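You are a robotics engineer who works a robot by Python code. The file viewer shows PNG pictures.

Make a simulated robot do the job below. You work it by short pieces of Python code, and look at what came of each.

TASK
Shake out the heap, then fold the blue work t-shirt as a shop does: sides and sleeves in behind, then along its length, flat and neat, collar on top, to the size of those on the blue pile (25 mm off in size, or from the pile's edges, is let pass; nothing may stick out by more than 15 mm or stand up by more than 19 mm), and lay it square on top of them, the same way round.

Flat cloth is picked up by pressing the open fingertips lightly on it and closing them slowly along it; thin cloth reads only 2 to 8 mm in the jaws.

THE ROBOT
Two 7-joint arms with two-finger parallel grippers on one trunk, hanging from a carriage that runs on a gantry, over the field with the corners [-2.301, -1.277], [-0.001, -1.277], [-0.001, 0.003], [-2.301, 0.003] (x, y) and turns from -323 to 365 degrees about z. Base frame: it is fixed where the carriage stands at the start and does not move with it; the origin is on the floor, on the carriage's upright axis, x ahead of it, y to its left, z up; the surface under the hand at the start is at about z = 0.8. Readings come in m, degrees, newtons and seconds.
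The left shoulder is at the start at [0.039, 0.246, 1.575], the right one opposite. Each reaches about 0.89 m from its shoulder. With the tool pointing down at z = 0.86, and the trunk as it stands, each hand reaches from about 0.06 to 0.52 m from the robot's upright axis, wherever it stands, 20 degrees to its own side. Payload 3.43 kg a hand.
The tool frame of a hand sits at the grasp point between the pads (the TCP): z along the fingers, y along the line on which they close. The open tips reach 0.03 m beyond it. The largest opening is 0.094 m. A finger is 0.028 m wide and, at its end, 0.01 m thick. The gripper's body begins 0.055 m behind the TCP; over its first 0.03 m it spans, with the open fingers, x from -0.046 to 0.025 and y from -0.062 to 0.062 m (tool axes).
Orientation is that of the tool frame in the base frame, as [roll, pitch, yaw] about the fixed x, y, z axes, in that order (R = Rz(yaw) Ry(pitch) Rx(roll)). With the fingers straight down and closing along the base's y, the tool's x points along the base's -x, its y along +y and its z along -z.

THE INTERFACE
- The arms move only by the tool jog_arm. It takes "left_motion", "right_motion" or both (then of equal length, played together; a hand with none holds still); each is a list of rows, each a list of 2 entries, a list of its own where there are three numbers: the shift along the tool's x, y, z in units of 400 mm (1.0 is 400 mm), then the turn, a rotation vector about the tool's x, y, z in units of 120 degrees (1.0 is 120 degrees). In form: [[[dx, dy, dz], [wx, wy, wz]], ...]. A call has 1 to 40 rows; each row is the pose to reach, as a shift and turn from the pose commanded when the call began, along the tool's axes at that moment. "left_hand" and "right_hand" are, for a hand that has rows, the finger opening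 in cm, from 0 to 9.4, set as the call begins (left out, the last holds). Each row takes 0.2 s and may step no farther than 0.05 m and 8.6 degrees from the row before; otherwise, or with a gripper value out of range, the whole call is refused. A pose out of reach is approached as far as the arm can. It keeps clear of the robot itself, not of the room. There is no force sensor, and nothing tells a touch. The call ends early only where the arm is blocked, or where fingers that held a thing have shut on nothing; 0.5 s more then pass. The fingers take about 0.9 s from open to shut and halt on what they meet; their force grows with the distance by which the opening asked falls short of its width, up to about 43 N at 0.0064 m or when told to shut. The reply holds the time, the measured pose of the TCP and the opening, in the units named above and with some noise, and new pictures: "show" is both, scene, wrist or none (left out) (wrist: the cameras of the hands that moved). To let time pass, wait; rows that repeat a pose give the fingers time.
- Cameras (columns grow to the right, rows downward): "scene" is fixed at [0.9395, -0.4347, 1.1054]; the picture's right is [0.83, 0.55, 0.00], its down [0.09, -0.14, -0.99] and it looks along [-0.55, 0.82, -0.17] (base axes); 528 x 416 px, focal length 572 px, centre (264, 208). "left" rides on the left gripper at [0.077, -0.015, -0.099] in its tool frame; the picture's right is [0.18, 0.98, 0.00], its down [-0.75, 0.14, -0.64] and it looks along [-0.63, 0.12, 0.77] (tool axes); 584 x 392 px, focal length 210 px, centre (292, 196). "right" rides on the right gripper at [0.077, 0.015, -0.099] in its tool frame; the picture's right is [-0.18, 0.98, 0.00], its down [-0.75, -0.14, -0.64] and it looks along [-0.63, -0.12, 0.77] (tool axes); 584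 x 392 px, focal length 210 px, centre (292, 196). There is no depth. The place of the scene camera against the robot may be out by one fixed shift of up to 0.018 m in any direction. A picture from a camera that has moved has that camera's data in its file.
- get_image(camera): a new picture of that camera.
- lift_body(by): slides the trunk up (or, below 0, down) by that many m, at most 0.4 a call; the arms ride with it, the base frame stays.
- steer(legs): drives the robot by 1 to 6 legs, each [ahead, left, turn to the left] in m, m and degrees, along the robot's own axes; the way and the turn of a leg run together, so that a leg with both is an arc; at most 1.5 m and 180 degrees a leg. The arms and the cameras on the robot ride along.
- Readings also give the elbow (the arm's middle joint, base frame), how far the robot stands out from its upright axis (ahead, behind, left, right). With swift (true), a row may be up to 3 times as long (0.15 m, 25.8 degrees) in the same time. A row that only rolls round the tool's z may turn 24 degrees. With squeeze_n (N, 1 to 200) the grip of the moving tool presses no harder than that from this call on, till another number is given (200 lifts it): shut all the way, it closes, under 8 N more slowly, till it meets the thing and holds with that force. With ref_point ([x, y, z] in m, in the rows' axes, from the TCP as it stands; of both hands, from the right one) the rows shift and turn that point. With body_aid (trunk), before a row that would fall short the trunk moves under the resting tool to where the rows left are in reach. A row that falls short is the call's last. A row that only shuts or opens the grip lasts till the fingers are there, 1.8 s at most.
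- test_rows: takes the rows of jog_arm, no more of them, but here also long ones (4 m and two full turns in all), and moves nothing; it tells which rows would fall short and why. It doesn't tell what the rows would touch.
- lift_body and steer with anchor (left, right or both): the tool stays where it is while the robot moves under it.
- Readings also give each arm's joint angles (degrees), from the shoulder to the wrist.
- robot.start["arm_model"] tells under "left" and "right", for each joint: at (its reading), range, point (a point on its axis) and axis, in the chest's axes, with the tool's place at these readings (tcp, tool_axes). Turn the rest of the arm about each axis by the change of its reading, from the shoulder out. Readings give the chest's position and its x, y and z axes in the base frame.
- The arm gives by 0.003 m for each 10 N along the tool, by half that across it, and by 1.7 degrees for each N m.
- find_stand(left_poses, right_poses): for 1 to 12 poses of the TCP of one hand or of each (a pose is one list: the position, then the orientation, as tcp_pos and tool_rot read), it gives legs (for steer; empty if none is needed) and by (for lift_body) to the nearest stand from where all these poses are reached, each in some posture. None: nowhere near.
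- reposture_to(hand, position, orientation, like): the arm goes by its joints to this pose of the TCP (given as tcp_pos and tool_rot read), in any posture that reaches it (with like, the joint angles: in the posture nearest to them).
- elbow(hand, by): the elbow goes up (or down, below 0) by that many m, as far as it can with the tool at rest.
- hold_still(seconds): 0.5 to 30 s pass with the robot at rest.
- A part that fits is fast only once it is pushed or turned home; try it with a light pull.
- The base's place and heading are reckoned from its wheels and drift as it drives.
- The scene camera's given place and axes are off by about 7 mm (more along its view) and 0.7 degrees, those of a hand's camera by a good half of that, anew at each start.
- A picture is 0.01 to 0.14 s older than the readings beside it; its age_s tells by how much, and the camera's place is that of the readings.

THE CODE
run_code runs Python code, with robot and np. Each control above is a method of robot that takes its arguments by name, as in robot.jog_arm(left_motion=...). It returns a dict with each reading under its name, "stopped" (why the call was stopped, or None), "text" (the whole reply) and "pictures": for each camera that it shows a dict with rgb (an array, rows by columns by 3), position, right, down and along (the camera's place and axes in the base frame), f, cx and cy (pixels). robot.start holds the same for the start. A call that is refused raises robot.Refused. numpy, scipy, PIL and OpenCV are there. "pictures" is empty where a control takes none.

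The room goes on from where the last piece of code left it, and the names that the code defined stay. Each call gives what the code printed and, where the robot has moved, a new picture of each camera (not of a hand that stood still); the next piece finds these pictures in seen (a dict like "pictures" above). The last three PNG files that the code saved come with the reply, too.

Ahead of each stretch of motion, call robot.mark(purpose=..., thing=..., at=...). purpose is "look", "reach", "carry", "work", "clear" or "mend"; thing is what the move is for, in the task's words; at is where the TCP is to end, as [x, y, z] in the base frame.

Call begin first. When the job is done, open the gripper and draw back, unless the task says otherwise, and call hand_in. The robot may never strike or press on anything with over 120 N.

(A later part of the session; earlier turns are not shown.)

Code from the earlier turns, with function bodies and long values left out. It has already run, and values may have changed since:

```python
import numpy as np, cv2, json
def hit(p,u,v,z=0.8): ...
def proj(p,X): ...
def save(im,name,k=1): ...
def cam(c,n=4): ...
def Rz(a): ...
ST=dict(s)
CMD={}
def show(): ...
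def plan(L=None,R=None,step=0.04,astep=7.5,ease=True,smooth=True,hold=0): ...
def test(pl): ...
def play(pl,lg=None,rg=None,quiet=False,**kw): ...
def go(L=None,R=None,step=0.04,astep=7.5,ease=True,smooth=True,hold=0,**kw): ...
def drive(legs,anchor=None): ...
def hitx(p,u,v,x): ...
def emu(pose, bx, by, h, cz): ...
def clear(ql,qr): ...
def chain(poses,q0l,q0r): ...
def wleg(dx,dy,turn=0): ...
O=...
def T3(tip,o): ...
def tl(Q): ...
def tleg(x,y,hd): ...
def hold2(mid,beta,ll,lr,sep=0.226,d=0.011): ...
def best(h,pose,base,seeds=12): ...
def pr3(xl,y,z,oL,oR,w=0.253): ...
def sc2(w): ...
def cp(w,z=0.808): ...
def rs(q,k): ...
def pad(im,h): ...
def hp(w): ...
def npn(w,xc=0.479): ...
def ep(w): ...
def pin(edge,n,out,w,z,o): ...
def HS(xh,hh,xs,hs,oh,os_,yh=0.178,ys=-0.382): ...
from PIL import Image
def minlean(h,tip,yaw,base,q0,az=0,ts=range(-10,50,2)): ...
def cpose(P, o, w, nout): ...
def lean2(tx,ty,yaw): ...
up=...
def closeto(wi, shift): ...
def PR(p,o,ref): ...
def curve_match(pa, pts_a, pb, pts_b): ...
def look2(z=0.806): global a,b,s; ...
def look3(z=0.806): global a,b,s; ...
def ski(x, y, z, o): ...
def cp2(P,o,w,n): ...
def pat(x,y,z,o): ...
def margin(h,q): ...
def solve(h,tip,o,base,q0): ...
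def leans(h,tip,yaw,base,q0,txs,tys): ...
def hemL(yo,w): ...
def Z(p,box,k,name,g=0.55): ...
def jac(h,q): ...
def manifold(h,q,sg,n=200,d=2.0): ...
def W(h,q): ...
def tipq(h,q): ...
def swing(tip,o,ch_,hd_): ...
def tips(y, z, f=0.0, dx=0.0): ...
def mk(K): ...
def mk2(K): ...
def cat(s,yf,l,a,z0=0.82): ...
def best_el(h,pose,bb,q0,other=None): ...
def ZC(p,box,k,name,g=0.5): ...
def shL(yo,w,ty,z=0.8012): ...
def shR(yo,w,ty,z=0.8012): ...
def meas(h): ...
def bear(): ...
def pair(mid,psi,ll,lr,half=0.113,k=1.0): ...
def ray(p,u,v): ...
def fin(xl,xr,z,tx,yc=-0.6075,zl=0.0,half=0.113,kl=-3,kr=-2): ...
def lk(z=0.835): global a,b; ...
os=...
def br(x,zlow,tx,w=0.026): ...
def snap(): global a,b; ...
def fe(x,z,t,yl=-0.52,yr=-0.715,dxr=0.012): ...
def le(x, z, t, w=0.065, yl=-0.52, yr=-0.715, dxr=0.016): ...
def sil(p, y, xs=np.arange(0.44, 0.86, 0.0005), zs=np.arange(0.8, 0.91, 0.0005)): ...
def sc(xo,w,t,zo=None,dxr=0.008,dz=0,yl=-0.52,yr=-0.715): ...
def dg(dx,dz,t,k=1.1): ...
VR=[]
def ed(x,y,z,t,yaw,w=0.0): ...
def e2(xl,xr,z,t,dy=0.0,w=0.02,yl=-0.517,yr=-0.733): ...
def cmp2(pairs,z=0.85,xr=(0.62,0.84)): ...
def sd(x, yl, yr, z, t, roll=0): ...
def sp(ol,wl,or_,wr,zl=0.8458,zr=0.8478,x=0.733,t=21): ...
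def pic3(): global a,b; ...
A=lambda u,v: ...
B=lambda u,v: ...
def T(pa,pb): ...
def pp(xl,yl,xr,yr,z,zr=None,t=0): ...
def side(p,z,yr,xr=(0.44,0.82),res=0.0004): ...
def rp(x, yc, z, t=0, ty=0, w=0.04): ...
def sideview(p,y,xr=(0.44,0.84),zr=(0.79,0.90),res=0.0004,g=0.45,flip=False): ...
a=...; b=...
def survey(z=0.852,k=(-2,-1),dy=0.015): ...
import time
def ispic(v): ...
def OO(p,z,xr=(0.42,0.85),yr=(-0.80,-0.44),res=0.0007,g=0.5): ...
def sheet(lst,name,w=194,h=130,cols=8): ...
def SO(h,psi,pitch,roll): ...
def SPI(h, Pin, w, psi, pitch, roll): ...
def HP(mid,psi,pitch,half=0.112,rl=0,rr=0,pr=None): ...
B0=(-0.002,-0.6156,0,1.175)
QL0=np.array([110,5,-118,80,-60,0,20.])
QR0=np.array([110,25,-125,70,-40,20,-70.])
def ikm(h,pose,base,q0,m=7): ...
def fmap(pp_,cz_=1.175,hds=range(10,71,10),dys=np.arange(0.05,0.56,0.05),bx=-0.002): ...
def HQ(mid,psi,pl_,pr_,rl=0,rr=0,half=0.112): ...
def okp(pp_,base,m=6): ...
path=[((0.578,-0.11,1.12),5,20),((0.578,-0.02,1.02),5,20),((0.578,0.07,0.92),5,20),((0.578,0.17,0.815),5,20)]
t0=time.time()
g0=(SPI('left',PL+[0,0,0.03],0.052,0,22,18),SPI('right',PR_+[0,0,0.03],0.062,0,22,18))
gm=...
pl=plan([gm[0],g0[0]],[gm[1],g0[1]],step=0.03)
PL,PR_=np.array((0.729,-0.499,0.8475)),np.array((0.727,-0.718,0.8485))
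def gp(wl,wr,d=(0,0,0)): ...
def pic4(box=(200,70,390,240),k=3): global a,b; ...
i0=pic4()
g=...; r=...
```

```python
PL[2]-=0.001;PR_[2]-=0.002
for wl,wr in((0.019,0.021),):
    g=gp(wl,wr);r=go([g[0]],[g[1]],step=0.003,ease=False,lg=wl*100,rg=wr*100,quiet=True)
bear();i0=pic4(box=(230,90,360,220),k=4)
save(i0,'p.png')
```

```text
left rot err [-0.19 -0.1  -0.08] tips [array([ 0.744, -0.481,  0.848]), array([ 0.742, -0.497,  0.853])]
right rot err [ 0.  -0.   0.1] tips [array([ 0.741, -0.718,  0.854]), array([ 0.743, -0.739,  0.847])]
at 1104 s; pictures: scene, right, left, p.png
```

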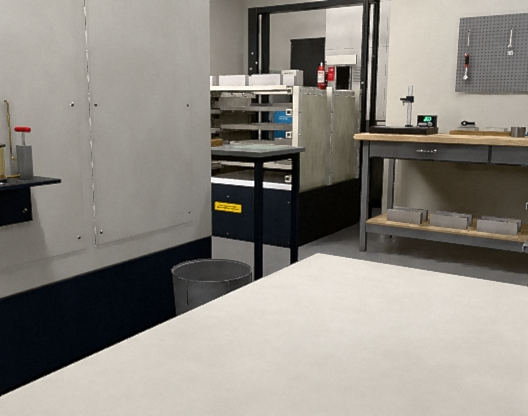

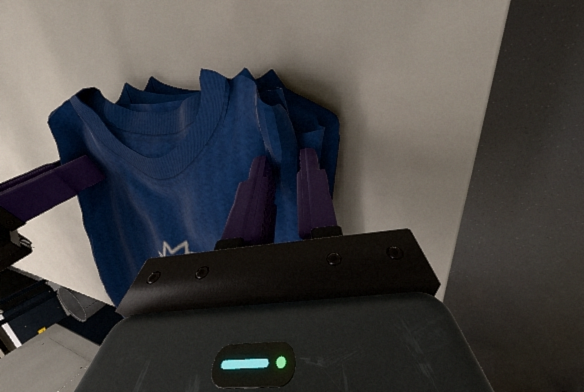

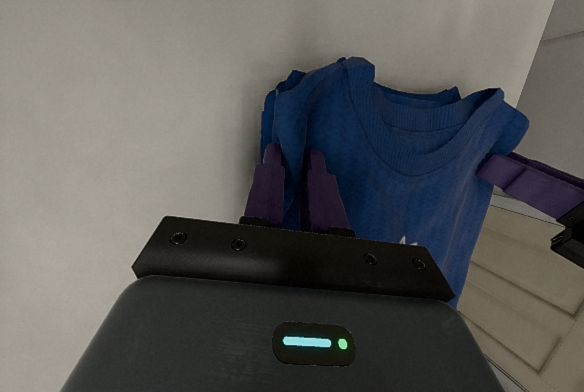

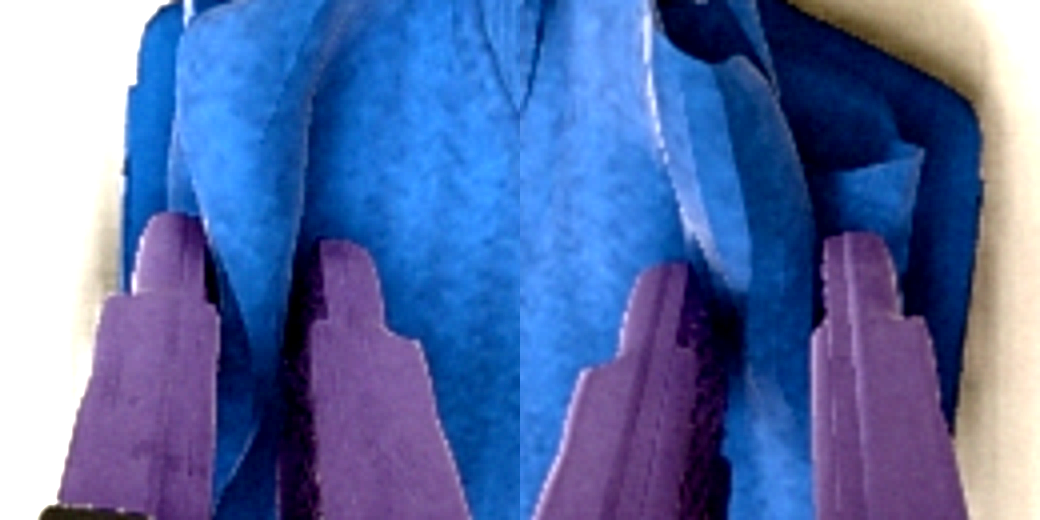

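```python
g=gp(0.009,0.009);r=go([g[0]],[g[1]],step=0.003,ease=False,hold=2,lg=0,rg=0,squeeze_n=25);bear()
i0=pic4()
g=gp(0.009,0.009,(-0.004,0,0.028));r=go([g[0]],[g[1]],step=0.012)
save(np.vstack([i0,pic4()]),'p.png')
```

```text
left [0.7317, -0.4847, 0.8782] err [-0.1  0.7  1.3] 0.1 grip 0.0066 q [96.1, 15.5, -122.6, 53.2, -37.5, 20.3, -41.7] elb [0.371, -0.304, 1.194]
right [0.7306, -0.732, 0.8781] err [ 0.8 -0.4  1.2] 0.1 grip 0.0035 q [96.1, 14.1, -122.5, 53.0, -37.8, 19.7, -40.8] elb [0.373, -0.918, 1.194]
chest [-0.0016, -0.6149, 1.175] base [-0.0022, -0.6156, -0.1] t 1105.0
left rot err [-0.  -0.1 -0.1] tips [array([ 0.743, -0.491,  0.851]), array([ 0.742, -0.497,  0.853])]
right rot err [-0.09 -0.1   0.06] tips [array([ 0.741, -0.721,  0.852]), array([ 0.742, -0.724,  0.851])]
left [0.7266, -0.4852, 0.9044] err [-1.2  0.2 -0.5] 0.1 grip 0.0066 q [99.1, 17.0, -121.7, 56.6, -39.7, 20.0, -41.1] elb [0.368, -0.295, 1.211]
right [0.7261, -0.7317, 0.9057] err [ 0.3 -0.1  0.8] 0.1 grip 0.0037 q [99.1, 15.6, -121.5, 56.3, -40.1, 19.5, -40.1] elb [0.37, -0.927, 1.212]
chest [-0.0021, -0.6149, 1.1749] base [-0.0022, -0.6156, -0.1] t 1106.3
at 1106 s; pictures: scene, right, left, p.png
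```

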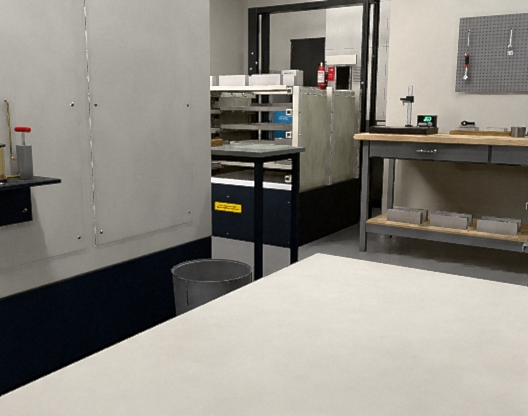

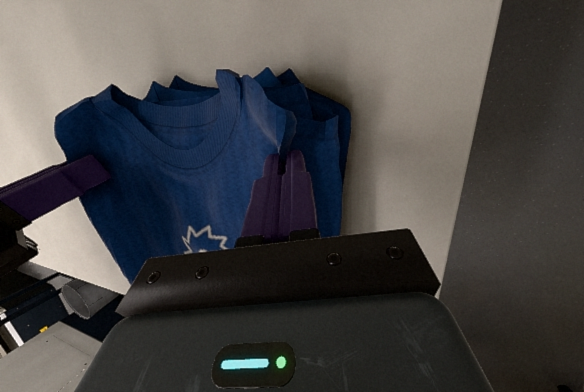

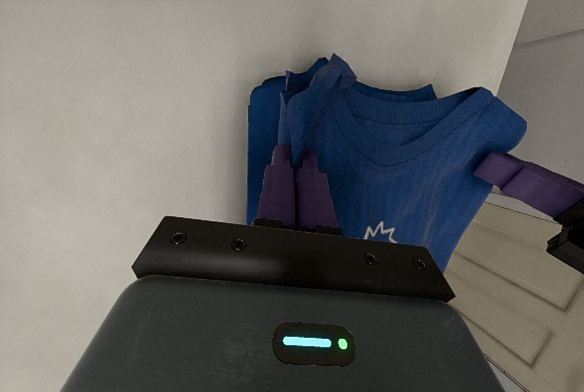

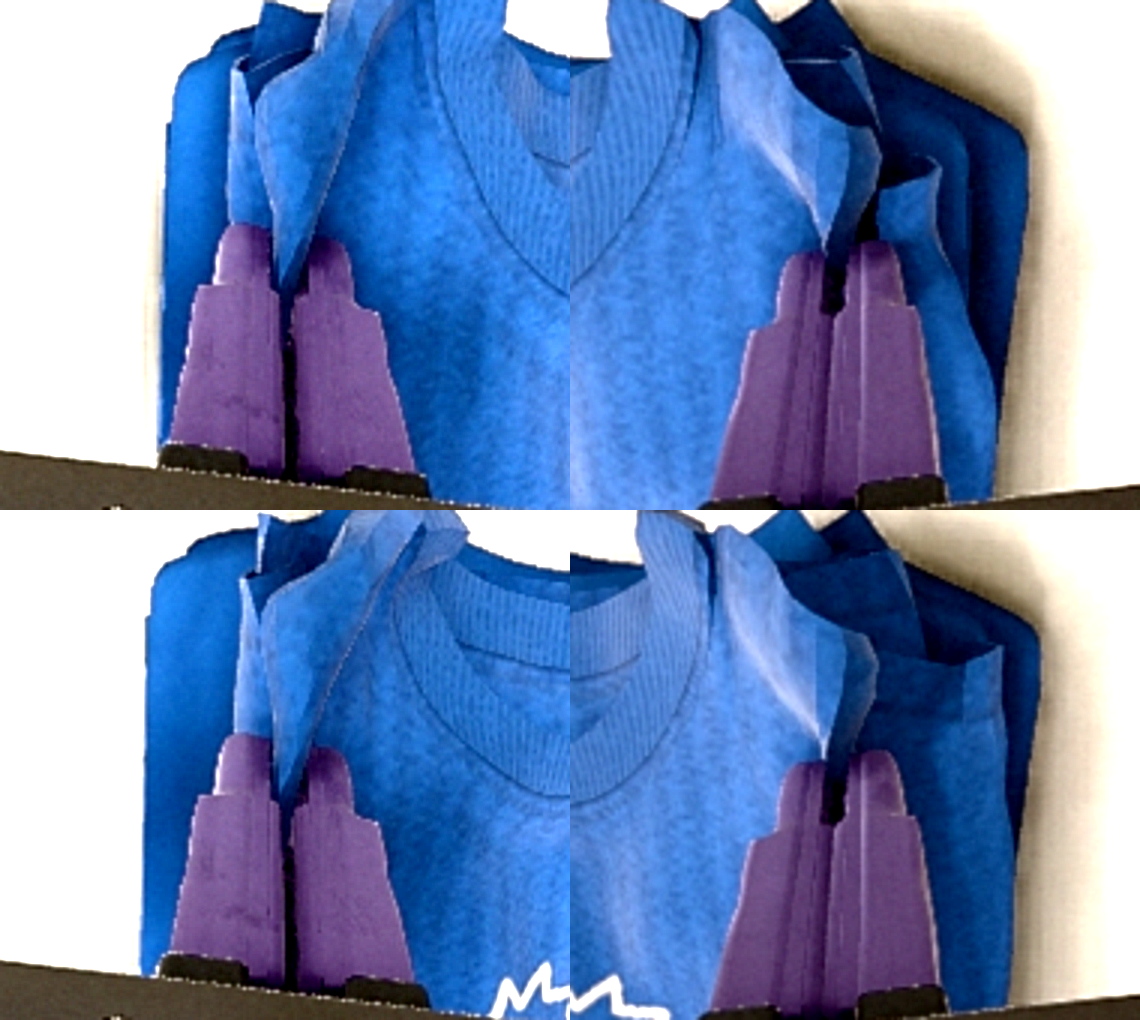

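```python
print(b['position'])
bb_=cam('right',6)
save(np.hstack([side(bb_,0.838,(-0.80,-0.68),xr=(0.64,0.83),res=0.00025),side(VR[-1],0.838,(-0.80,-0.68),xr=(0.64,0.83),res=0.00025)]),'s.png')
def SPO(h,Pout,w,psi,pitch,roll):
    # pose by the low corner of the outer finger's inner face
    o=SO(h,psi,pitch,roll);nout=Rz(psi)@np.array([0,1. if h=='left' else -1.,0]);n=o[:,1]*np.sign(o[:,1]@nout)
    c=-np.sign(o[2,0]) if abs(o[2,0])>1e-3 else 0
    return T3(np.array(Pout,float)-n*w/2-c*o[:,0]*0.014,o)
kA=SPO('right',(0.735,-0.765,0.828),0.05,0,20,45)
chain([(CMD['left'],kA,B0)],ST['left_joint angles'],ST['right_joint angles'])
o=kA[1];print(kA[0],[ (kA[0]+o@np.array([x_,y_,-0.055])).round(3) for x_ in(-0.046,0.025) for y_ in(-0.062,0.062)])
```

```text
[ 0.767 -0.777  1.018]
L [  99.   17. -122.   56.  -40.   20.  -41.] 0 0 [ 0.37 -0.3   1.21] | R [  85.   21. -115.   39.  -22.   47.  -49.] 0 0 [ 0.36 -0.95  1.13] | clr 0.214
[ 0.735 -0.769  0.869] [array([ 0.663, -0.764,  0.931]), array([ 0.693, -0.851,  0.849]), array([ 0.73 , -0.764,  0.956]), array([ 0.76 , -0.851,  0.873])]
at 1106 s; pictures: s.png
```

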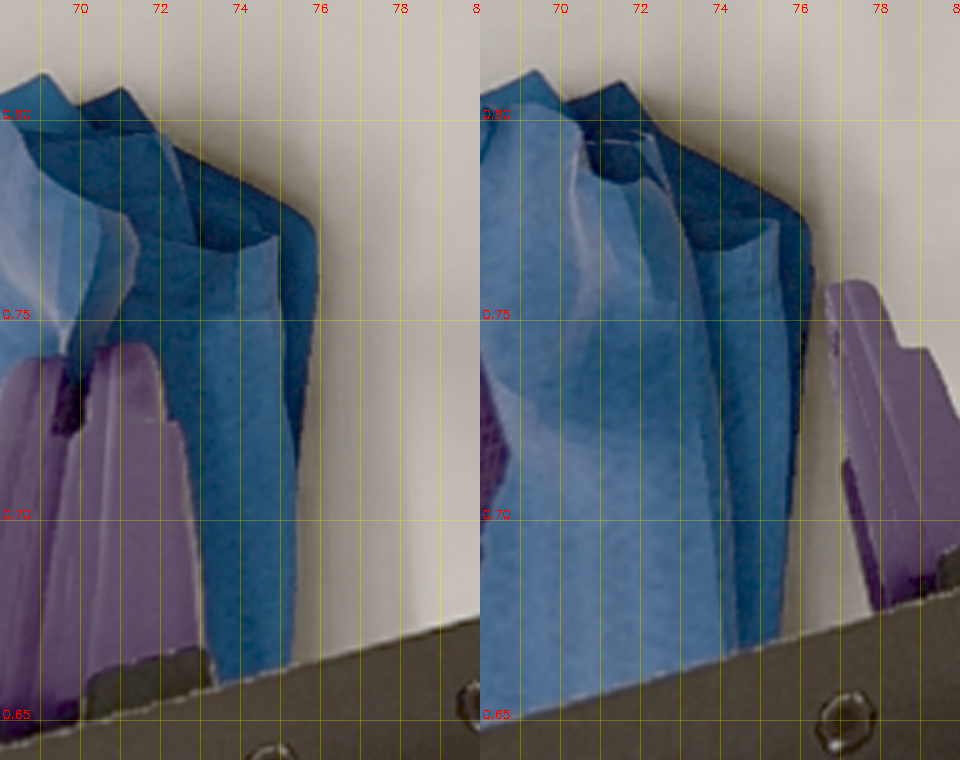

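```python
Pi=np.array((0.727,-0.712,0.8452))
k=SPI('right',Pi+[0,-0.005,0.016],0.009,0,22,14);r=go(None,[k],step=0.012,quiet=True)
k=SPI('right',Pi+[0,0,0.016],0.053,0,22,11);r=go(None,[k],step=0.006,rg=5.3,quiet=True)
k=SPI('right',Pi,0.053,0,22,10.5);r=go(None,[k],step=0.008,quiet=True);bear()
def picR(box=(210,70,400,240),k=3):
    global b
    b=cam('right',3);ZC(b,box,k,'z2.png');im=np.array(Image.open('z2.png'));os.remove('z2.png');return im
ims=[picR()]
for w_,ro in((0.042,13),(0.032,16),(0.023,21)):
    k=SPI('right',Pi,w_,0,22,ro);r=go(None,[k],step=0.0035,astep=2.5,ease=False,rg=w_*100,quiet=True);bear();ims.append(picR())
save(np.vstack([np.hstack(ims[:2]),np.hstack(ims[2:])]),'p.png');show()
```

```text
left rot err [-0.  -0.1 -0.1] tips [array([ 0.738, -0.491,  0.877]), array([ 0.737, -0.498,  0.879])]
right rot err [ 0.28 -0.4   0.11] tips [array([ 0.741, -0.712,  0.852]), array([ 0.745, -0.764,  0.843])]
left rot err [-0.  -0.1 -0.1] tips [array([ 0.738, -0.492,  0.877]), array([ 0.737, -0.498,  0.879])]
right rot err [ 0.19 -0.1  -0.22] tips [array([ 0.741, -0.712,  0.852]), array([ 0.744, -0.753,  0.843])]
left rot err [-0.  -0.1 -0.1] tips [array([ 0.738, -0.492,  0.877]), array([ 0.737, -0.498,  0.879])]
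right rot err [-0.19 -0.1  -0.08] tips [array([ 0.741, -0.713,  0.852]), array([ 0.744, -0.744,  0.844])]
left rot err [-0.   0.  -0.1] tips [array([ 0.738, -0.492,  0.877]), array([ 0.737, -0.498,  0.879])]
right rot err [-0.19 -0.2  -0.28] tips [array([ 0.741, -0.714,  0.852]), array([ 0.744, -0.735,  0.845])]
left [0.727, -0.4859, 0.9043] err [-0.8 -0.5 -0.6] 0.1 grip 0.0066 q [99.1, 17.0, -121.7, 56.6, -39.7, 20.0, -41.1] elb [0.368, -0.295, 1.211]
right [0.732, -0.7353, 0.8745] err [ 1.  -1.8  1.9] 0.4 grip 0.0222 q [94.6, 15.6, -120.8, 52.3, -36.2, 21.0, -42.4] elb [0.372, -0.926, 1.186]
chest [-0.0018, -0.6155, 1.175] base [-0.0022, -0.6156, -0.1] t 1112.3
at 1112 s; pictures: scene, right, p.png
```

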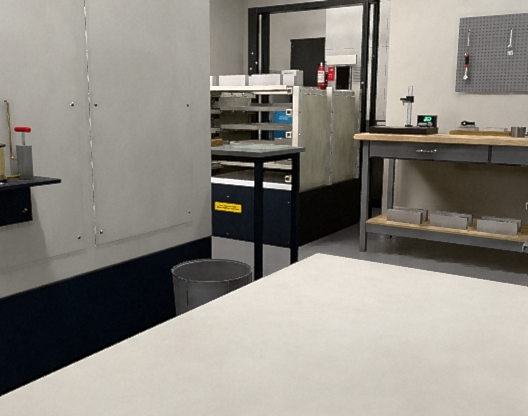

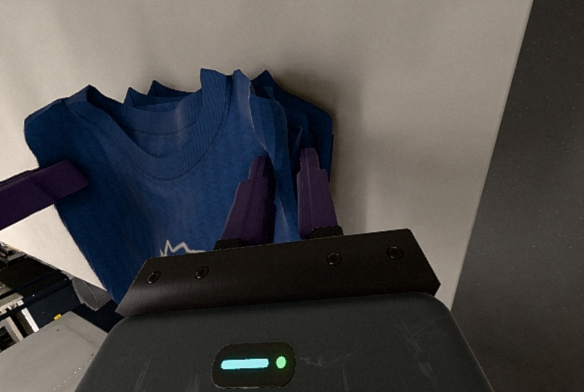

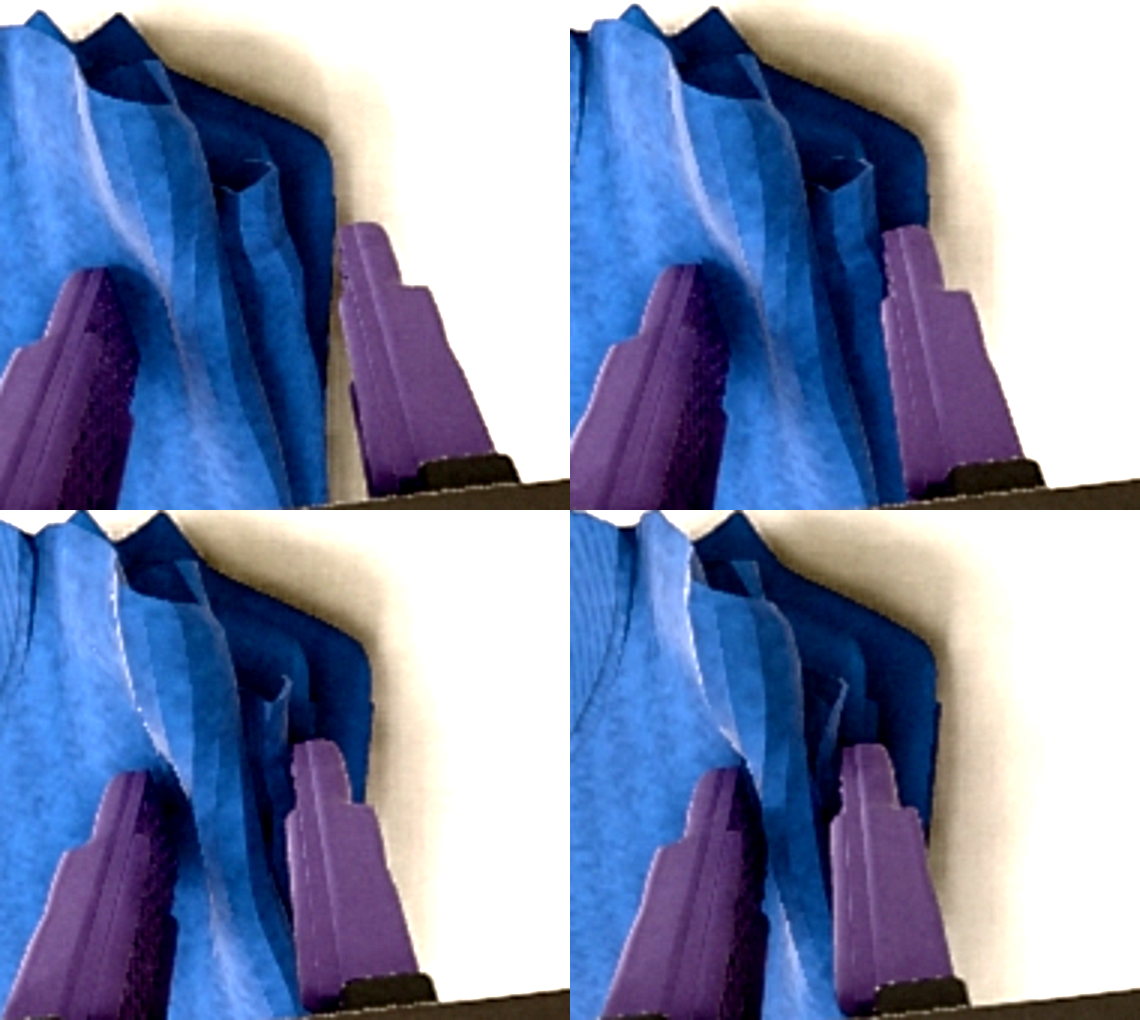

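```python
Pi2=Pi+[0,-0.001,0]
k=SPI('right',Pi2,0.015,0,22,28);r=go(None,[k],step=0.0035,astep=3,ease=False,rg=1.5,quiet=True);bear()
k=SPI('right',Pi2+[0,0,0.0005],0.009,0,22,29);r=go(None,[k],step=0.003,ease=False,hold=2,rg=0,squeeze_n=25,quiet=True);bear();i0=picR()
k=SPI('right',Pi2+[-0.003,-0.004,0.03],0.009,0,22,18);r=go(None,[k],step=0.012)
save(np.hstack([i0,picR()]),'p.png')
```

```text
STOPPED stopped in row 3 (right hand): the held thing left the tool; the commanded pose is now the measured one
clock: 1113.2
left_tcp_pos: [0.7269, -0.4856, 0.9043]
left_tool_rot: [162.0, -22.0, -0.1]
left_grip_width: 0.0066
left_joint angles: [99.1, 17.0, -121.7, 56.6, -39.7, 20.0, -41.1]
left_elbow: [0.368, -0.295, 1.211]
right_tcp_pos: [0.7318, -0.7346, 0.8739]
right_tool_rot: [-152.3, -22.3, 0.0]
right_grip_width: 0.0143
right_joint angles: [92.5, 18.3, -118.6, 51.9, -31.7, 25.3, -44.7]
right_elbow: [0.368, -0.942, 1.175]
right joints allow a turn about the tool's z of: [360.0, -150.0]
trunk travel left (down, up): [-0.328, 0.453]
robot x, y, heading: [-0.0022, -0.6156, -0.1]
stands out: [0.79, 0.0
left [0.7269, -0.4856, 0.9043] err [-0.9 -0.2 -0.6] 0.1 grip 0.0066 q [99.1, 17.0, -121.7, 56.6, -39.7, 20.0, -41.1] elb [0.368, -0.295, 1.211]
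right [0.7318, -0.7346, 0.8739] err [ 0.4 -0.9  2.2] 0.4 grip 0.0143 q [92.5, 18.3, -118.6, 51.9, -31.7, 25.3, -44.7] elb [0.368, -0.942, 1.175]
chest [-0.0019, -0.6153, 1.1749] base [-0.0022, -0.6156, -0.1] t 1113.2
left rot err [-0.   0.  -0.1] tips [array([ 0.738, -0.492,  0.877]), array([ 0.737, -0.498,  0.879])]
right rot err [0. 0. 0.] tips [array([ 0.741, -0.714,  0.852]), array([ 0.743, -0.727,  0.846])]
left rot err [-0.   0.  -0.1] tips [array([ 0.738, -0.491,  0.877]), array([ 0.737, -0.497,  0.879])]
right rot err [ 0.19  0.1  -0.03] tips [array([ 0.74 , -0.714,  0.852]), array([ 0.741, -0.719,  0.849])]
left [0.7266, -0.4849, 0.9042] err [-1.2  0.5 -0.7] 0.1 grip 0.0066 q [99.1, 17.0, -121.7, 56.6, -39.7, 20.0, -41.1] elb [0.368, -0.295, 1.211]
right [0.7261, -0.7298, 0.9058] err [-0.7  0.8  0.2] 0.2 grip 0.0055 q [98.7, 15.5, -120.5, 55.7, -40.8, 19.6, -40.9] elb [0.37, -0.926, 1.21]
chest [-0.0022, -0.6147, 1.1749] base [-0.0022, -0.6155, -0.1] t 1115.6
at 1116 s; pictures: scene, right, p.png
```

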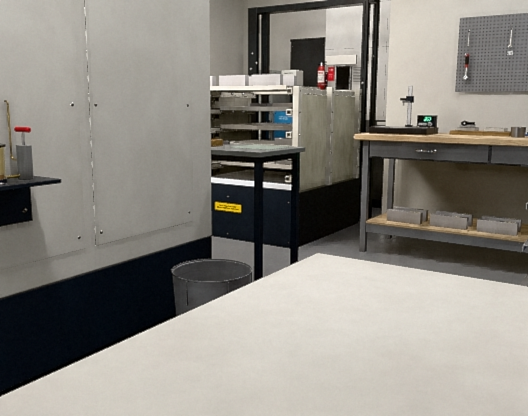

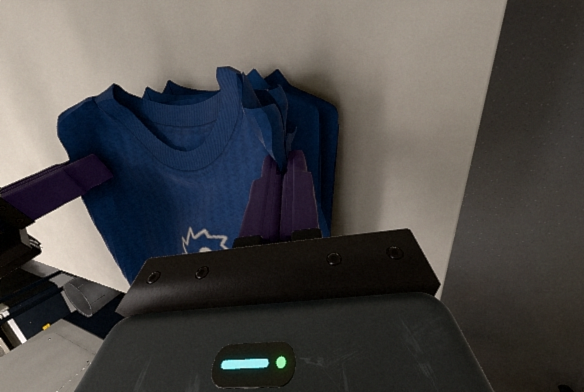

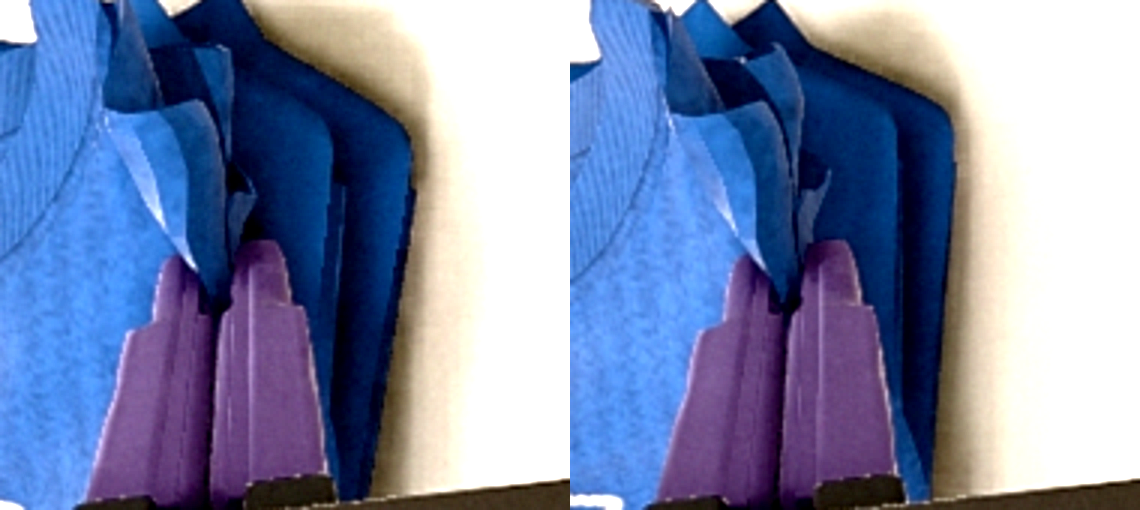

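```python
ks=[HQ((0.715,-0.607,0.955),0,26,26,13,13,0.1135),HQ((0.64,-0.607,1.06),0,32,32,6,6,0.1135),HQ((0.56,-0.607,1.165),0,38,38,0,0,0.1135)]
pl=plan([k[0] for k in ks],[k[1] for k in ks],step=0.025);r=test(pl)
for cz_ in(1.175,1.22):
  for hd_,by_ in((12,-0.06),(15,-0.07),(18,-0.08),(20,-0.1)):
    print(cz_,hd_,by_,[okp(HQ(m_,90,pl_,pr_,20,-20),(-0.002,by_,hd_,cz_)) for m_,pl_,pr_ in [((0.578,-0.13,1.135),5,20)]+path[1:]])
if 'every row' in r['text']:
    robot.mark(purpose='mend',thing='blue work t-shirt (carry it back to the table)',at=list(ks[-1][0][0]))
    r=play(pl)
```

```text
15 rows: every row is in reach
1.175 12 -0.06 ['l', '9', '9', '8']
1.175 15 -0.07 ['l', '9', '10', '9']
1.175 18 -0.08 ['l', '9', '10', '9']
1.175 20 -0.1 ['l', '9', '10', '9']
1.22 12 -0.06 ['7', '9', '10', 'r']
1.22 15 -0.07 ['l', '9', '10', 'r']
1.22 18 -0.08 ['l', '10', '10', '9']
1.22 20 -0.1 ['l', '10', '10', '9']
left [0.5412, -0.4932, 1.1889] err [-0.3  0.3  0.3] 0.2 grip 0.0066 q [141.8, 27.1, -113.7, 108.4, -69.7, 6.1, -10.1] elb [0.243, -0.24, 1.414]
right [0.541, -0.7203, 1.188] err [-0.5  0.2 -0.6] 0.1 grip 0.0055 q [140.7, 24.7, -112.2, 107.1, -70.6, 6.1, -8.9] elb [0.25, -0.976, 1.415]
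chest [-0.0021, -0.615, 1.1748] base [-0.0022, -0.6156, -0.1] t 1120.1
at 1120 s; pictures: scene, right, left
```

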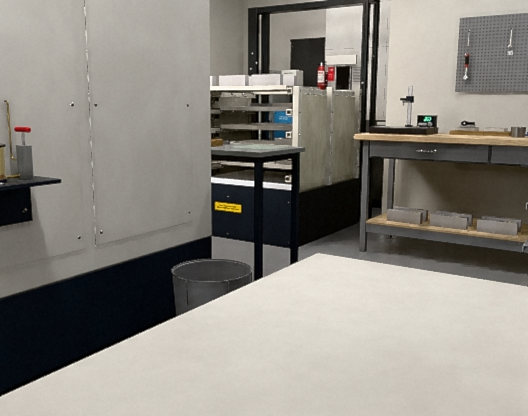

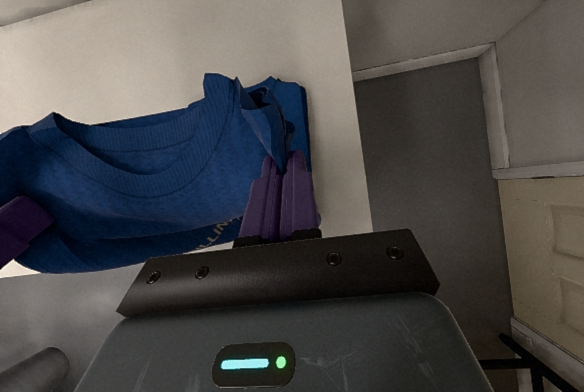

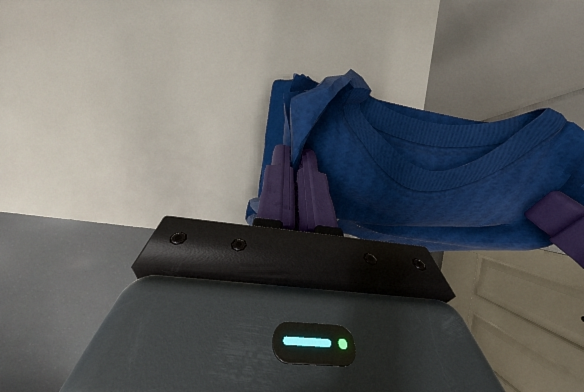

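```python
SA=(-0.002,-0.17,18,1.175)
def rel2w(mid,base):
    b_=ST['robot x, y, heading'];v=Rz(b_[2]-base[2])@(np.array(mid)-[base[0],base[1],0]);return v+[b_[0],b_[1],0]
mE=rel2w((0.578,-0.105,1.15),SA);m0=np.array((0.56,-0.607,1.165))
ks=[HQ(m0+(mE-m0)*f_,72*f_-0.1*f_,38+(3-38)*f_,38+(20-38)*f_,22*f_,-20*f_,0.1135) for f_ in(0.25,0.5,0.75,1.0)]
pl=plan([k[0] for k in ks],[k[1] for k in ks],step=0.03,astep=6);r=test(pl)
chain([(*k,B0) for k in ks],ST['left_joint angles'],ST['right_joint angles'])
rest=[HQ(m_,90,pl_,pr_,20,-20,0.1135) for m_,pl_,pr_ in(((0.578,-0.10,1.08),5,20),((0.578,-0.03,1.01),5,20),((0.578,0.04,0.93),5,20))]
pl2_=plan([k[0] for k in ks]+[emu(k[0],*SA) for k in rest],[k[1] for k in ks]+[emu(k[1],*SA) for k in rest]);r2_=test(pl2_)
print(tleg(*SA[:3]))
```

```text
14 rows: every row is in reach
L [ 141.   19. -110.  103.  -77.   16.    8.] 0 0 [ 0.25 -0.29  1.42] | R [ 139.   28. -117.   99.  -64.   12.  -35.] 0 0 [ 0.25 -1.    1.4 ] | clr 0.117
L [ 139.   12. -105.   98.  -80.   23.   27.] 0 0 [ 0.27 -0.33  1.42] | R [ 137.   27. -121.   89.  -60.   20.  -58.] 0 0 [ 0.26 -0.99  1.4 ] | clr 0.108
L [ 136.    7. -100.   94.  -81.   25.   49.] 0 0 [ 0.28 -0.36  1.42] | R [ 136.   23. -127.   80.  -55.   27.  -78.] 0 0 [ 0.27 -0.97  1.39] | clr 0.094
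L [134.   1. -95.  91. -80.  22.  74.] 0 0 [ 0.29 -0.4   1.41] | R [ 136.   20. -131.   75.  -50.   33.  -95.] 0 0 [ 0.28 -0.96  1.39] | clr 0.082
19 rows: every row is in reach
[0.06981058548733488, 0.44197899932528356, 18.100000000000005]
at 1121 s; pictures: scene
```

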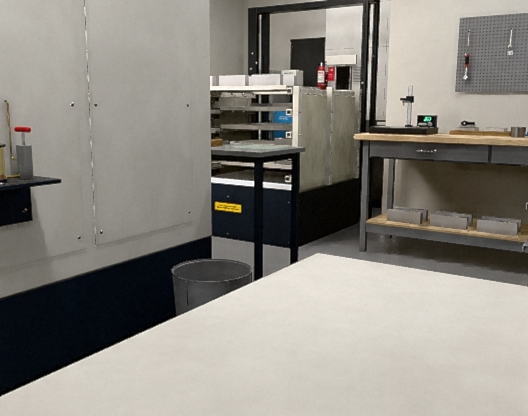

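```python
r=play(pl)
if not r.get('stopped'):
    v=Rz(-18)@np.array([-0.001,SA[1]-ST['robot x, y, heading'][1],0])
    r=drive([[0,0,18.1],[float(v[0]),float(v[1]),0]])
    print(r.get('stopped'));bear()
```

```text
left [0.4489, -0.6959, 1.1779] err [-1.4  0.7  0.1] 0.0 grip 0.0064 q [141.0, 0.3, -103.7, 93.4, -70.1, 27.9, 77.7] elb [0.257, -0.397, 1.434]
right [0.6642, -0.7754, 1.1761] err [-0.2 -0.2 -0.4] 0.3 grip 0.0053 q [133.5, 21.9, -126.4, 74.6, -54.6, 29.9, -98.3] elb [0.286, -0.964, 1.385]
chest [-0.0023, -0.6151, 1.1753] base [-0.0022, -0.6156, -0.1] t 1123.7
left [0.4496, -0.1019, 1.1775] err [0. 0. 0.] 0.0 grip 0.0064 q [140.9, 0.3, -103.7, 93.5, -70.0, 27.9, 77.6] elb [0.174, 0.122, 1.434]
right [0.6785, -0.1102, 1.1759] err [0. 0. 0.] 0.0 grip 0.0053 q [133.5, 21.9, -126.4, 74.6, -54.6, 29.9, -98.2] elb [0.3779, -0.408, 1.385]
chest [-0.0046, -0.1661, 1.1753] base [-0.0033, -0.1681, 17.9] t 1127.9
None
left rot err [0. 0. 0.] tips [array([ 0.458, -0.1  ,  1.149]), array([ 0.464, -0.101,  1.151])]
right rot err [0. 0. 0.] tips [array([ 0.686, -0.1  ,  1.149]), array([ 0.691, -0.101,  1.15 ])]
at 1128 s; pictures: scene, right, left
```

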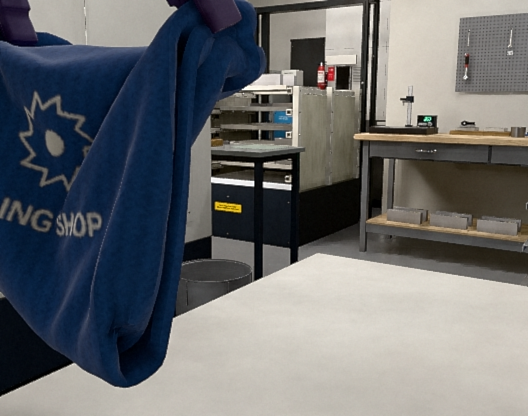

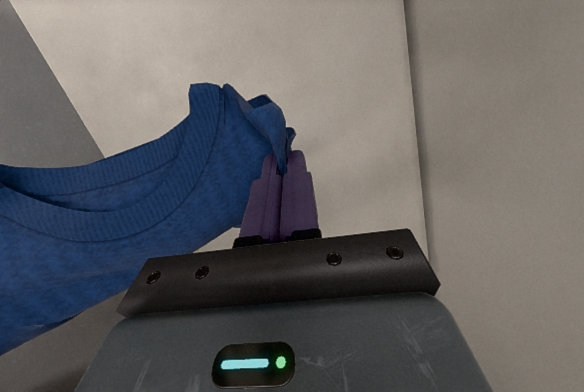

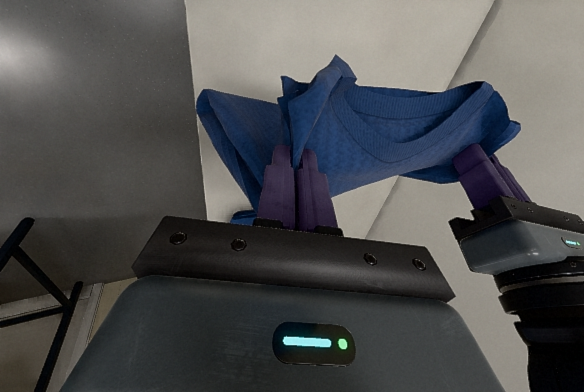

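```python
s=cam('scene',2);a=cam('left',2);b=cam('right',2)
for x_ in(0.70,0.715,0.73): print(x_,hitx(s,128,386,x_).round(3))
for z_ in(0.87,0.89): print(z_,hit(a,203,90,z_).round(3))
```

```text
0.7 [ 0.7   -0.207  0.935]
0.715 [ 0.715 -0.221  0.945]
0.73 [ 0.73  -0.235  0.956]
0.87 [ 0.422 -0.119  0.87 ]
0.89 [ 0.42  -0.115  0.89 ]
at 1130 s; pictures: none, as the robot has not moved
```

```python
XM=0.587
rest=[HQ(m_,90,pl_,pr_,20,-20,0.1135) for m_,pl_,pr_ in(((0.584,-0.09,1.075),4,20),((XM,-0.025,1.01),5,20),((XM,0.045,0.935),5,20))]
pl=plan([k[0] for k in rest],[k[1] for k in rest],step=0.025);r=test(pl)
if 'every row' in r['text']:
    r=play(pl)
```

```text
12 rows: every row is in reach
left [0.464, 0.0425, 0.9625] err [ 0.8 -0.  -0.6] 0.3 grip 0.0064 q [121.8, 14.2, -122.0, 107.7, -57.3, 2.2, 72.4] elb [0.218, 0.227, 1.337]
right [0.6905, 0.0352, 0.9611] err [ 0.3 -0.2 -0.4] 0.3 grip 0.0053 q [107.1, 2.5, -126.7, 56.4, -43.1, 16.9, -92.2] elb [0.421, -0.274, 1.256]
chest [-0.0044, -0.1661, 1.1744] base [-0.0033, -0.1678, 17.9] t 1133.0
at 1133 s; pictures: scene, right, left
```

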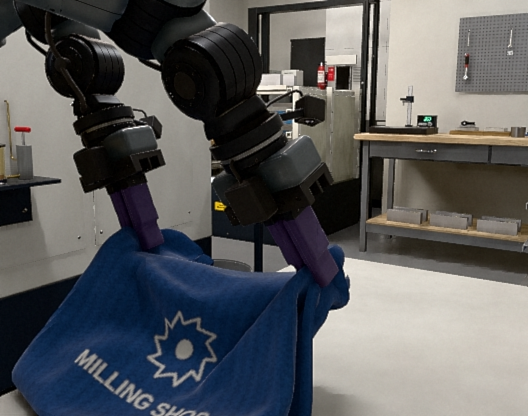

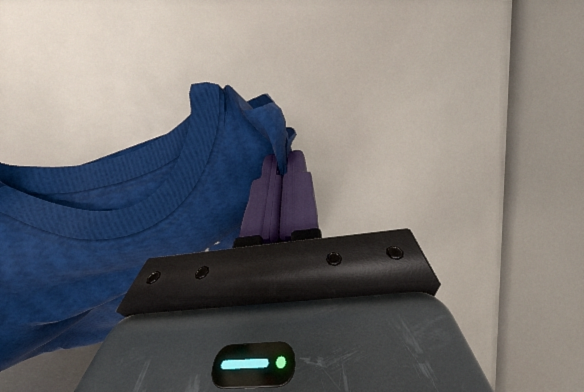

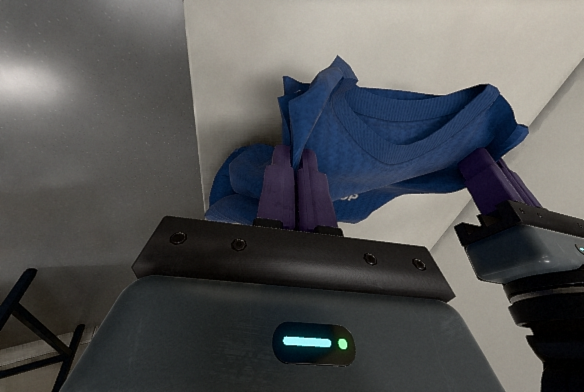

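```python
r=drive([wleg(0,0.10)])
rest=[HQ(m_,90,pl_,pr_,rl,rr,0.1135) for m_,pl_,pr_,rl,rr in(((0.59,0.168,0.87),7,20,20,-20),((0.59,0.178,0.824),9,20,20,-21))]
pl=plan([k[0] for k in rest],[k[1] for k in rest],step=0.02);r=test(pl)
if 'every row' in r['text']:
    r=play(pl);bear()
    s=cam('scene',3);a=cam('left',3);b=cam('right',3)
```

```text
left [0.4639, 0.139, 0.9628] err [0. 0. 0.] 0.0 grip 0.0064 q [121.9, 14.2, -122.0, 107.9, -57.4, 2.0, 72.5] elb [0.219, 0.324, 1.337]
right [0.691, 0.1306, 0.9612] err [0. 0. 0.] 0.0 grip 0.0053 q [107.1, 2.5, -126.7, 56.5, -43.1, 17.0, -92.2] elb [0.4201, -0.178, 1.256]
chest [-0.0045, -0.0684, 1.1744] base [-0.0026, -0.0677, 17.8] t 1135.2
7 rows: every row is in reach
left [0.4662, 0.1739, 0.8515] err [-0.   0.3 -0.3] 0.3 grip 0.0064 q [106.4, 15.0, -124.8, 102.7, -57.4, -12.6, 65.6] elb [0.248, 0.339, 1.252]
right [0.693, 0.1692, 0.8509] err [0.3 0.8 0.6] 0.2 grip 0.0053 q [90.3, -7.7, -125.5, 35.2, -41.2, 14.1, -99.9] elb [0.404, -0.12, 1.158]
chest [-0.0042, -0.0678, 1.1746] base [-0.0026, -0.0675, 17.8] t 1137.7
left rot err [ 0.1   0.1  -0.28] tips [array([0.473, 0.178, 0.823]), array([0.479, 0.178, 0.825])]
right rot err [-0.    0.09  0.13] tips [array([0.701, 0.179, 0.824]), array([0.706, 0.178, 0.826])]
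at 1138 s; pictures: scene, right, left
```

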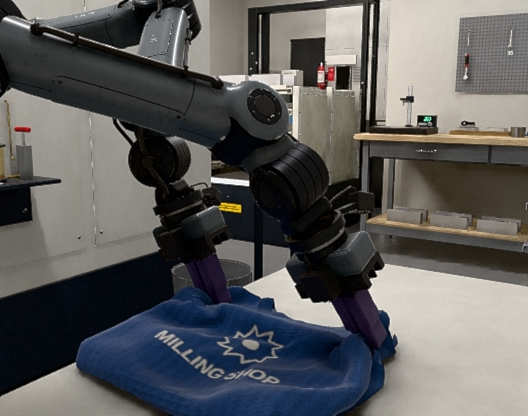

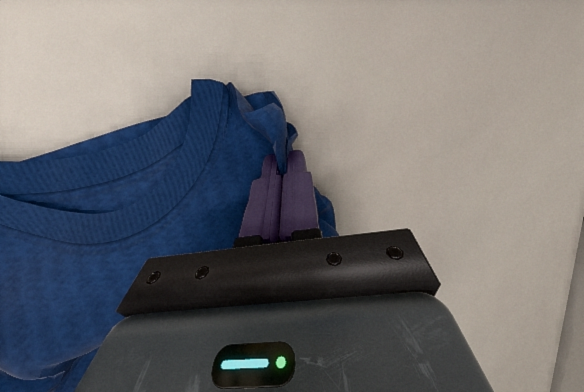

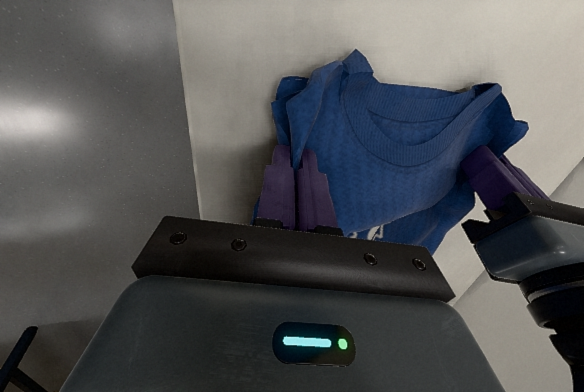

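```python
Z(s,(50,260,420,416),4,'sc.png',0.55)
for uv in((77,362),(170,300),(350,337),(384,385),(335,415)): print(uv,hit(s,*uv,0.81).round(3),hit(s,*uv,0.85).round(3))
for P in((0.476,0.178,0.824),(0.703,0.178,0.824)): print(proj(s,np.array(P))[0])
```

```text
(77, 362) [ 0.43  -0.029  0.81 ] [ 0.5   -0.085  0.85 ]
(170, 300) [0.375 0.188 0.81 ] [0.453 0.102 0.85 ]
(350, 337) [0.659 0.209 0.81 ] [0.698 0.121 0.85 ]
(384, 385) [0.742 0.112 0.81 ] [0.769 0.037 0.85 ]
(335, 415) [0.725 0.03  0.81 ] [ 0.754 -0.034  0.85 ]
[219.772 305.925]
[373.594 342.816]
at 1138 s; pictures: sc.png
```

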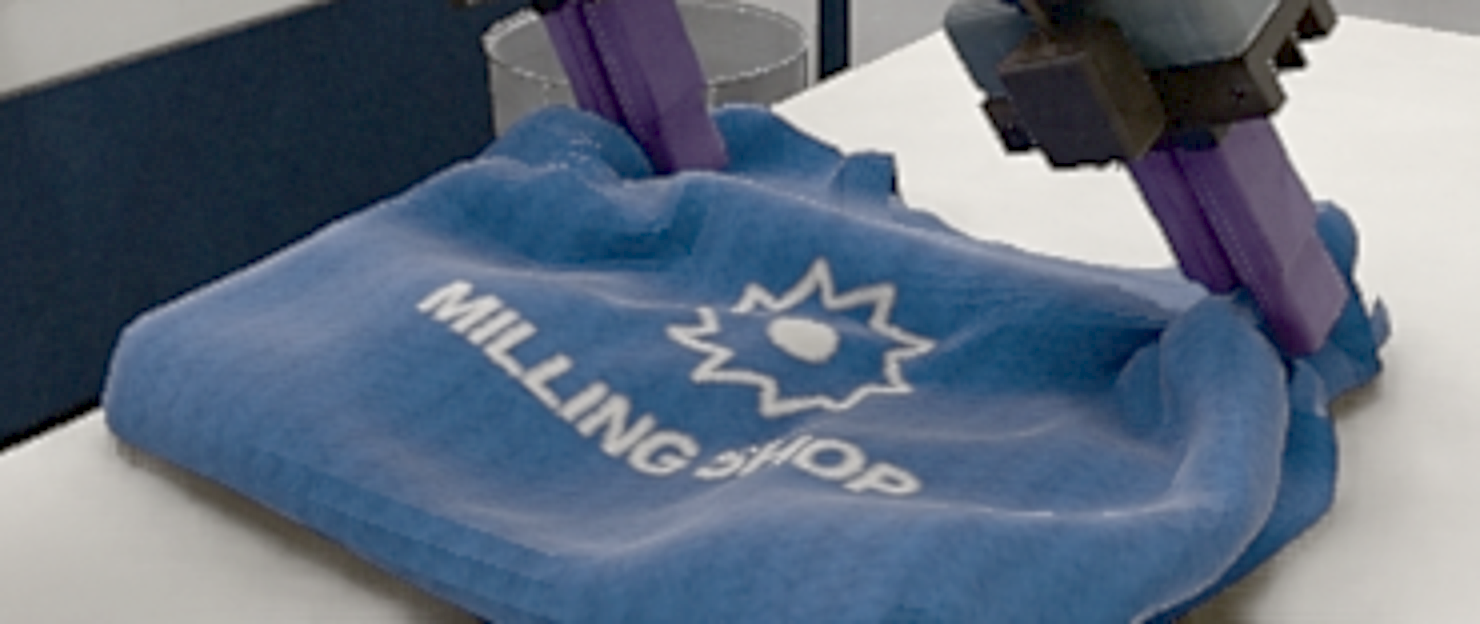

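```python
r=drive([wleg(0,0.045)])
k=HQ((0.59,0.223,0.818),90,9,20,20,-21,0.116)
pl=plan([k[0]],[k[1]],step=0.02);r=test(pl)
if 'every row' in r['text']: r=play(pl)
s=cam('scene',3);Z(s,(50,250,440,416),4,'sc.png',0.55)
print(hit(s,77,362,0.81))
```

```text
left [0.465, 0.2192, 0.8512] err [0. 0. 0.] 0.0 grip 0.0064 q [106.4, 15.0, -124.8, 102.6, -57.5, -12.6, 65.6] elb [0.247, 0.385, 1.252]
right [0.6919, 0.215, 0.8505] err [0. 0. 0.] 0.0 grip 0.0053 q [90.2, -7.7, -125.5, 35.2, -41.1, 14.1, -99.9] elb [0.404, -0.074, 1.158]
chest [-0.0049, -0.023, 1.1746] base [-0.0049, -0.02, 18.1] t 1139.1
1 rows: every row is in reach
left [0.4641, 0.2195, 0.8457] err [ 0.4  0.9 -0.1] 0.2 grip 0.0064 q [105.7, 14.8, -125.0, 102.5, -57.2, -13.2, 65.6] elb [0.248, 0.384, 1.248]
right [0.6952, 0.2146, 0.8456] err [-0.   1.2  1.3] 0.3 grip 0.0053 q [89.3, -8.3, -126.2, 33.1, -40.6, 15.1, -100.4] elb [0.402, -0.071, 1.152]
chest [-0.0048, -0.0222, 1.1746] base [-0.0049, -0.0198, 18.1] t 1139.8
[ 0.43  -0.029  0.81 ]
at 1140 s; pictures: scene, right, left, sc.png
```

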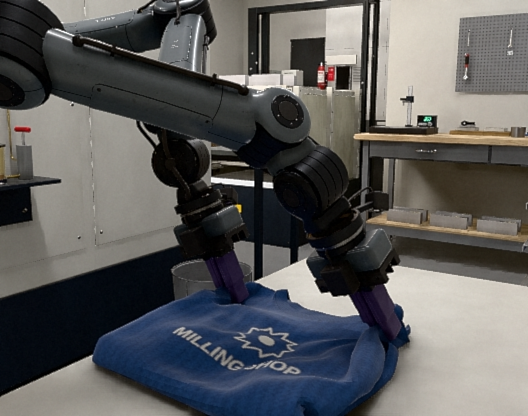

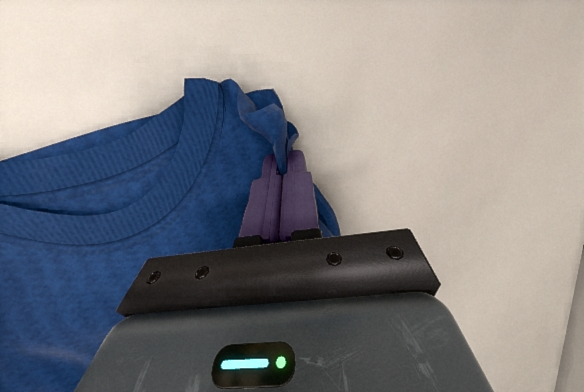

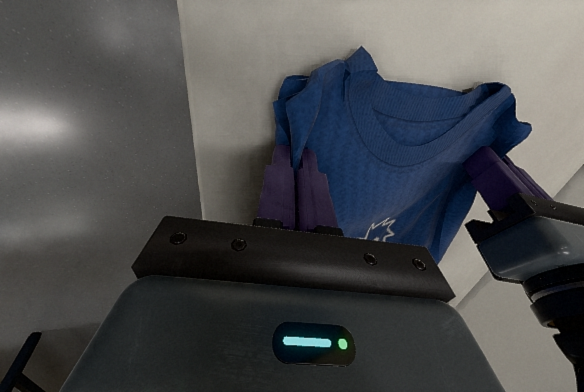

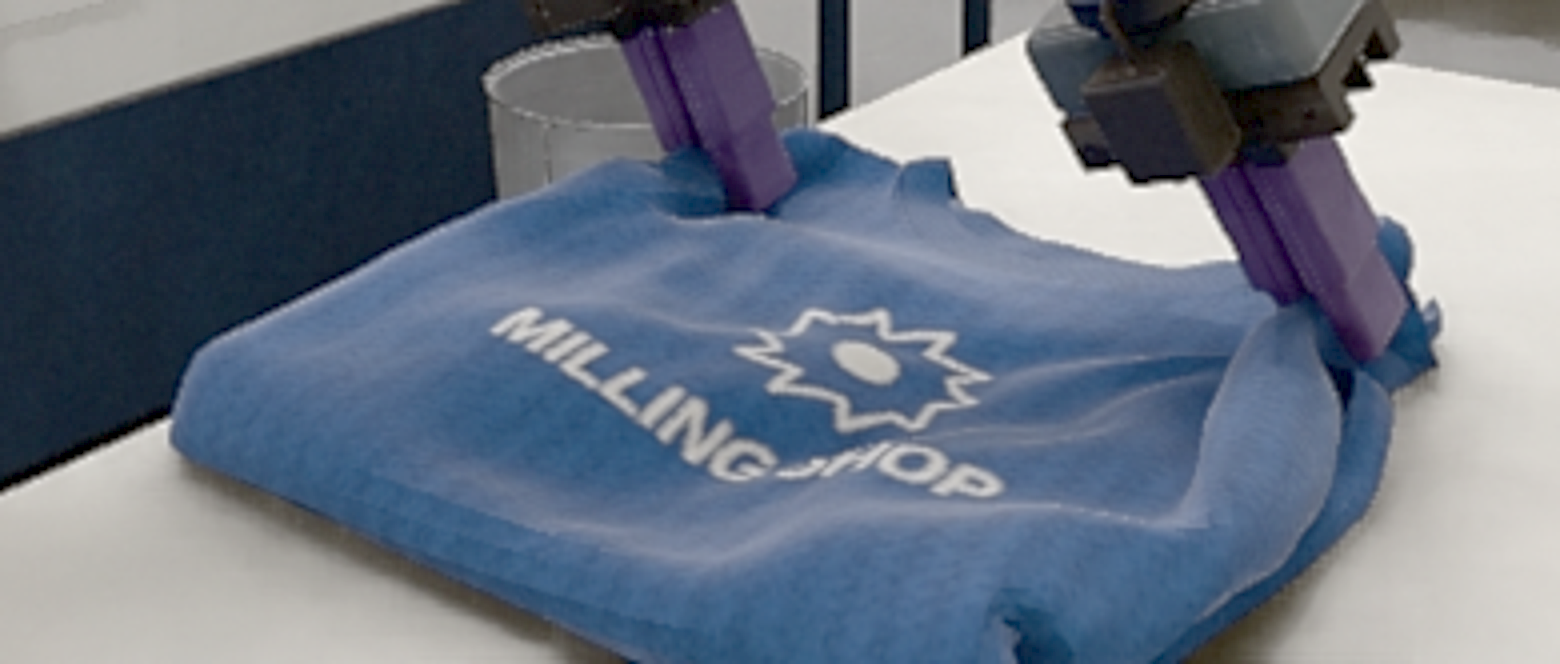

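```python
k=HQ((0.59,0.221,0.826),90,9,20,20,-21,0.130)
pl=plan([k[0]],[k[1]],step=0.005,hold=1);r=test(pl)
if 'every row' in r['text']:
    r=play(pl,lg=3.6,rg=3.6,quiet=True)
    k=HQ((0.59,0.205,0.88),90,5,14,16,-18,0.130);r=go([k[0]],[k[1]],step=0.03)
    s=cam('scene',3);Z(s,(50,250,440,416),4,'sc.png',0.55)
    a=cam('left',3);b=cam('right',3)
    O(a,'o1.png',xr=(0.41,0.62),yr=(0.10,0.34),res=0.0004,z=0.815,grid=0.02,g=0.5);O(b,'o2.png',xr=(0.58,0.79),yr=(0.10,0.34),res=0.0004,z=0.815,grid=0.02,g=0.5)
    im=np.vstack([np.array(Image.open('o2.png')),np.array(Image.open('o1.png'))]);os.remove('o1.png');os.remove('o2.png');save(im,'oo.png')
```

```text
6 rows: every row is in reach
left [0.4522, 0.2035, 0.9086] err [ 0.5  1.  -0.1] 0.4 grip 0.0363 q [111.9, 17.5, -119.4, 106.0, -61.5, -2.9, 67.5] elb [0.231, 0.394, 1.284]
right [0.7105, 0.1988, 0.908] err [-0.2  0.7  0.3] 0.2 grip 0.0363 q [92.7, -15.7, -138.9, 19.2, -46.4, 35.0, -100.8] elb [0.38, -0.038, 1.166]
chest [-0.0049, -0.0224, 1.1747] base [-0.0049, -0.0198, 18.1] t 1142.8
at 1143 s; pictures: scene, right, left, sc.png, oo.png
```

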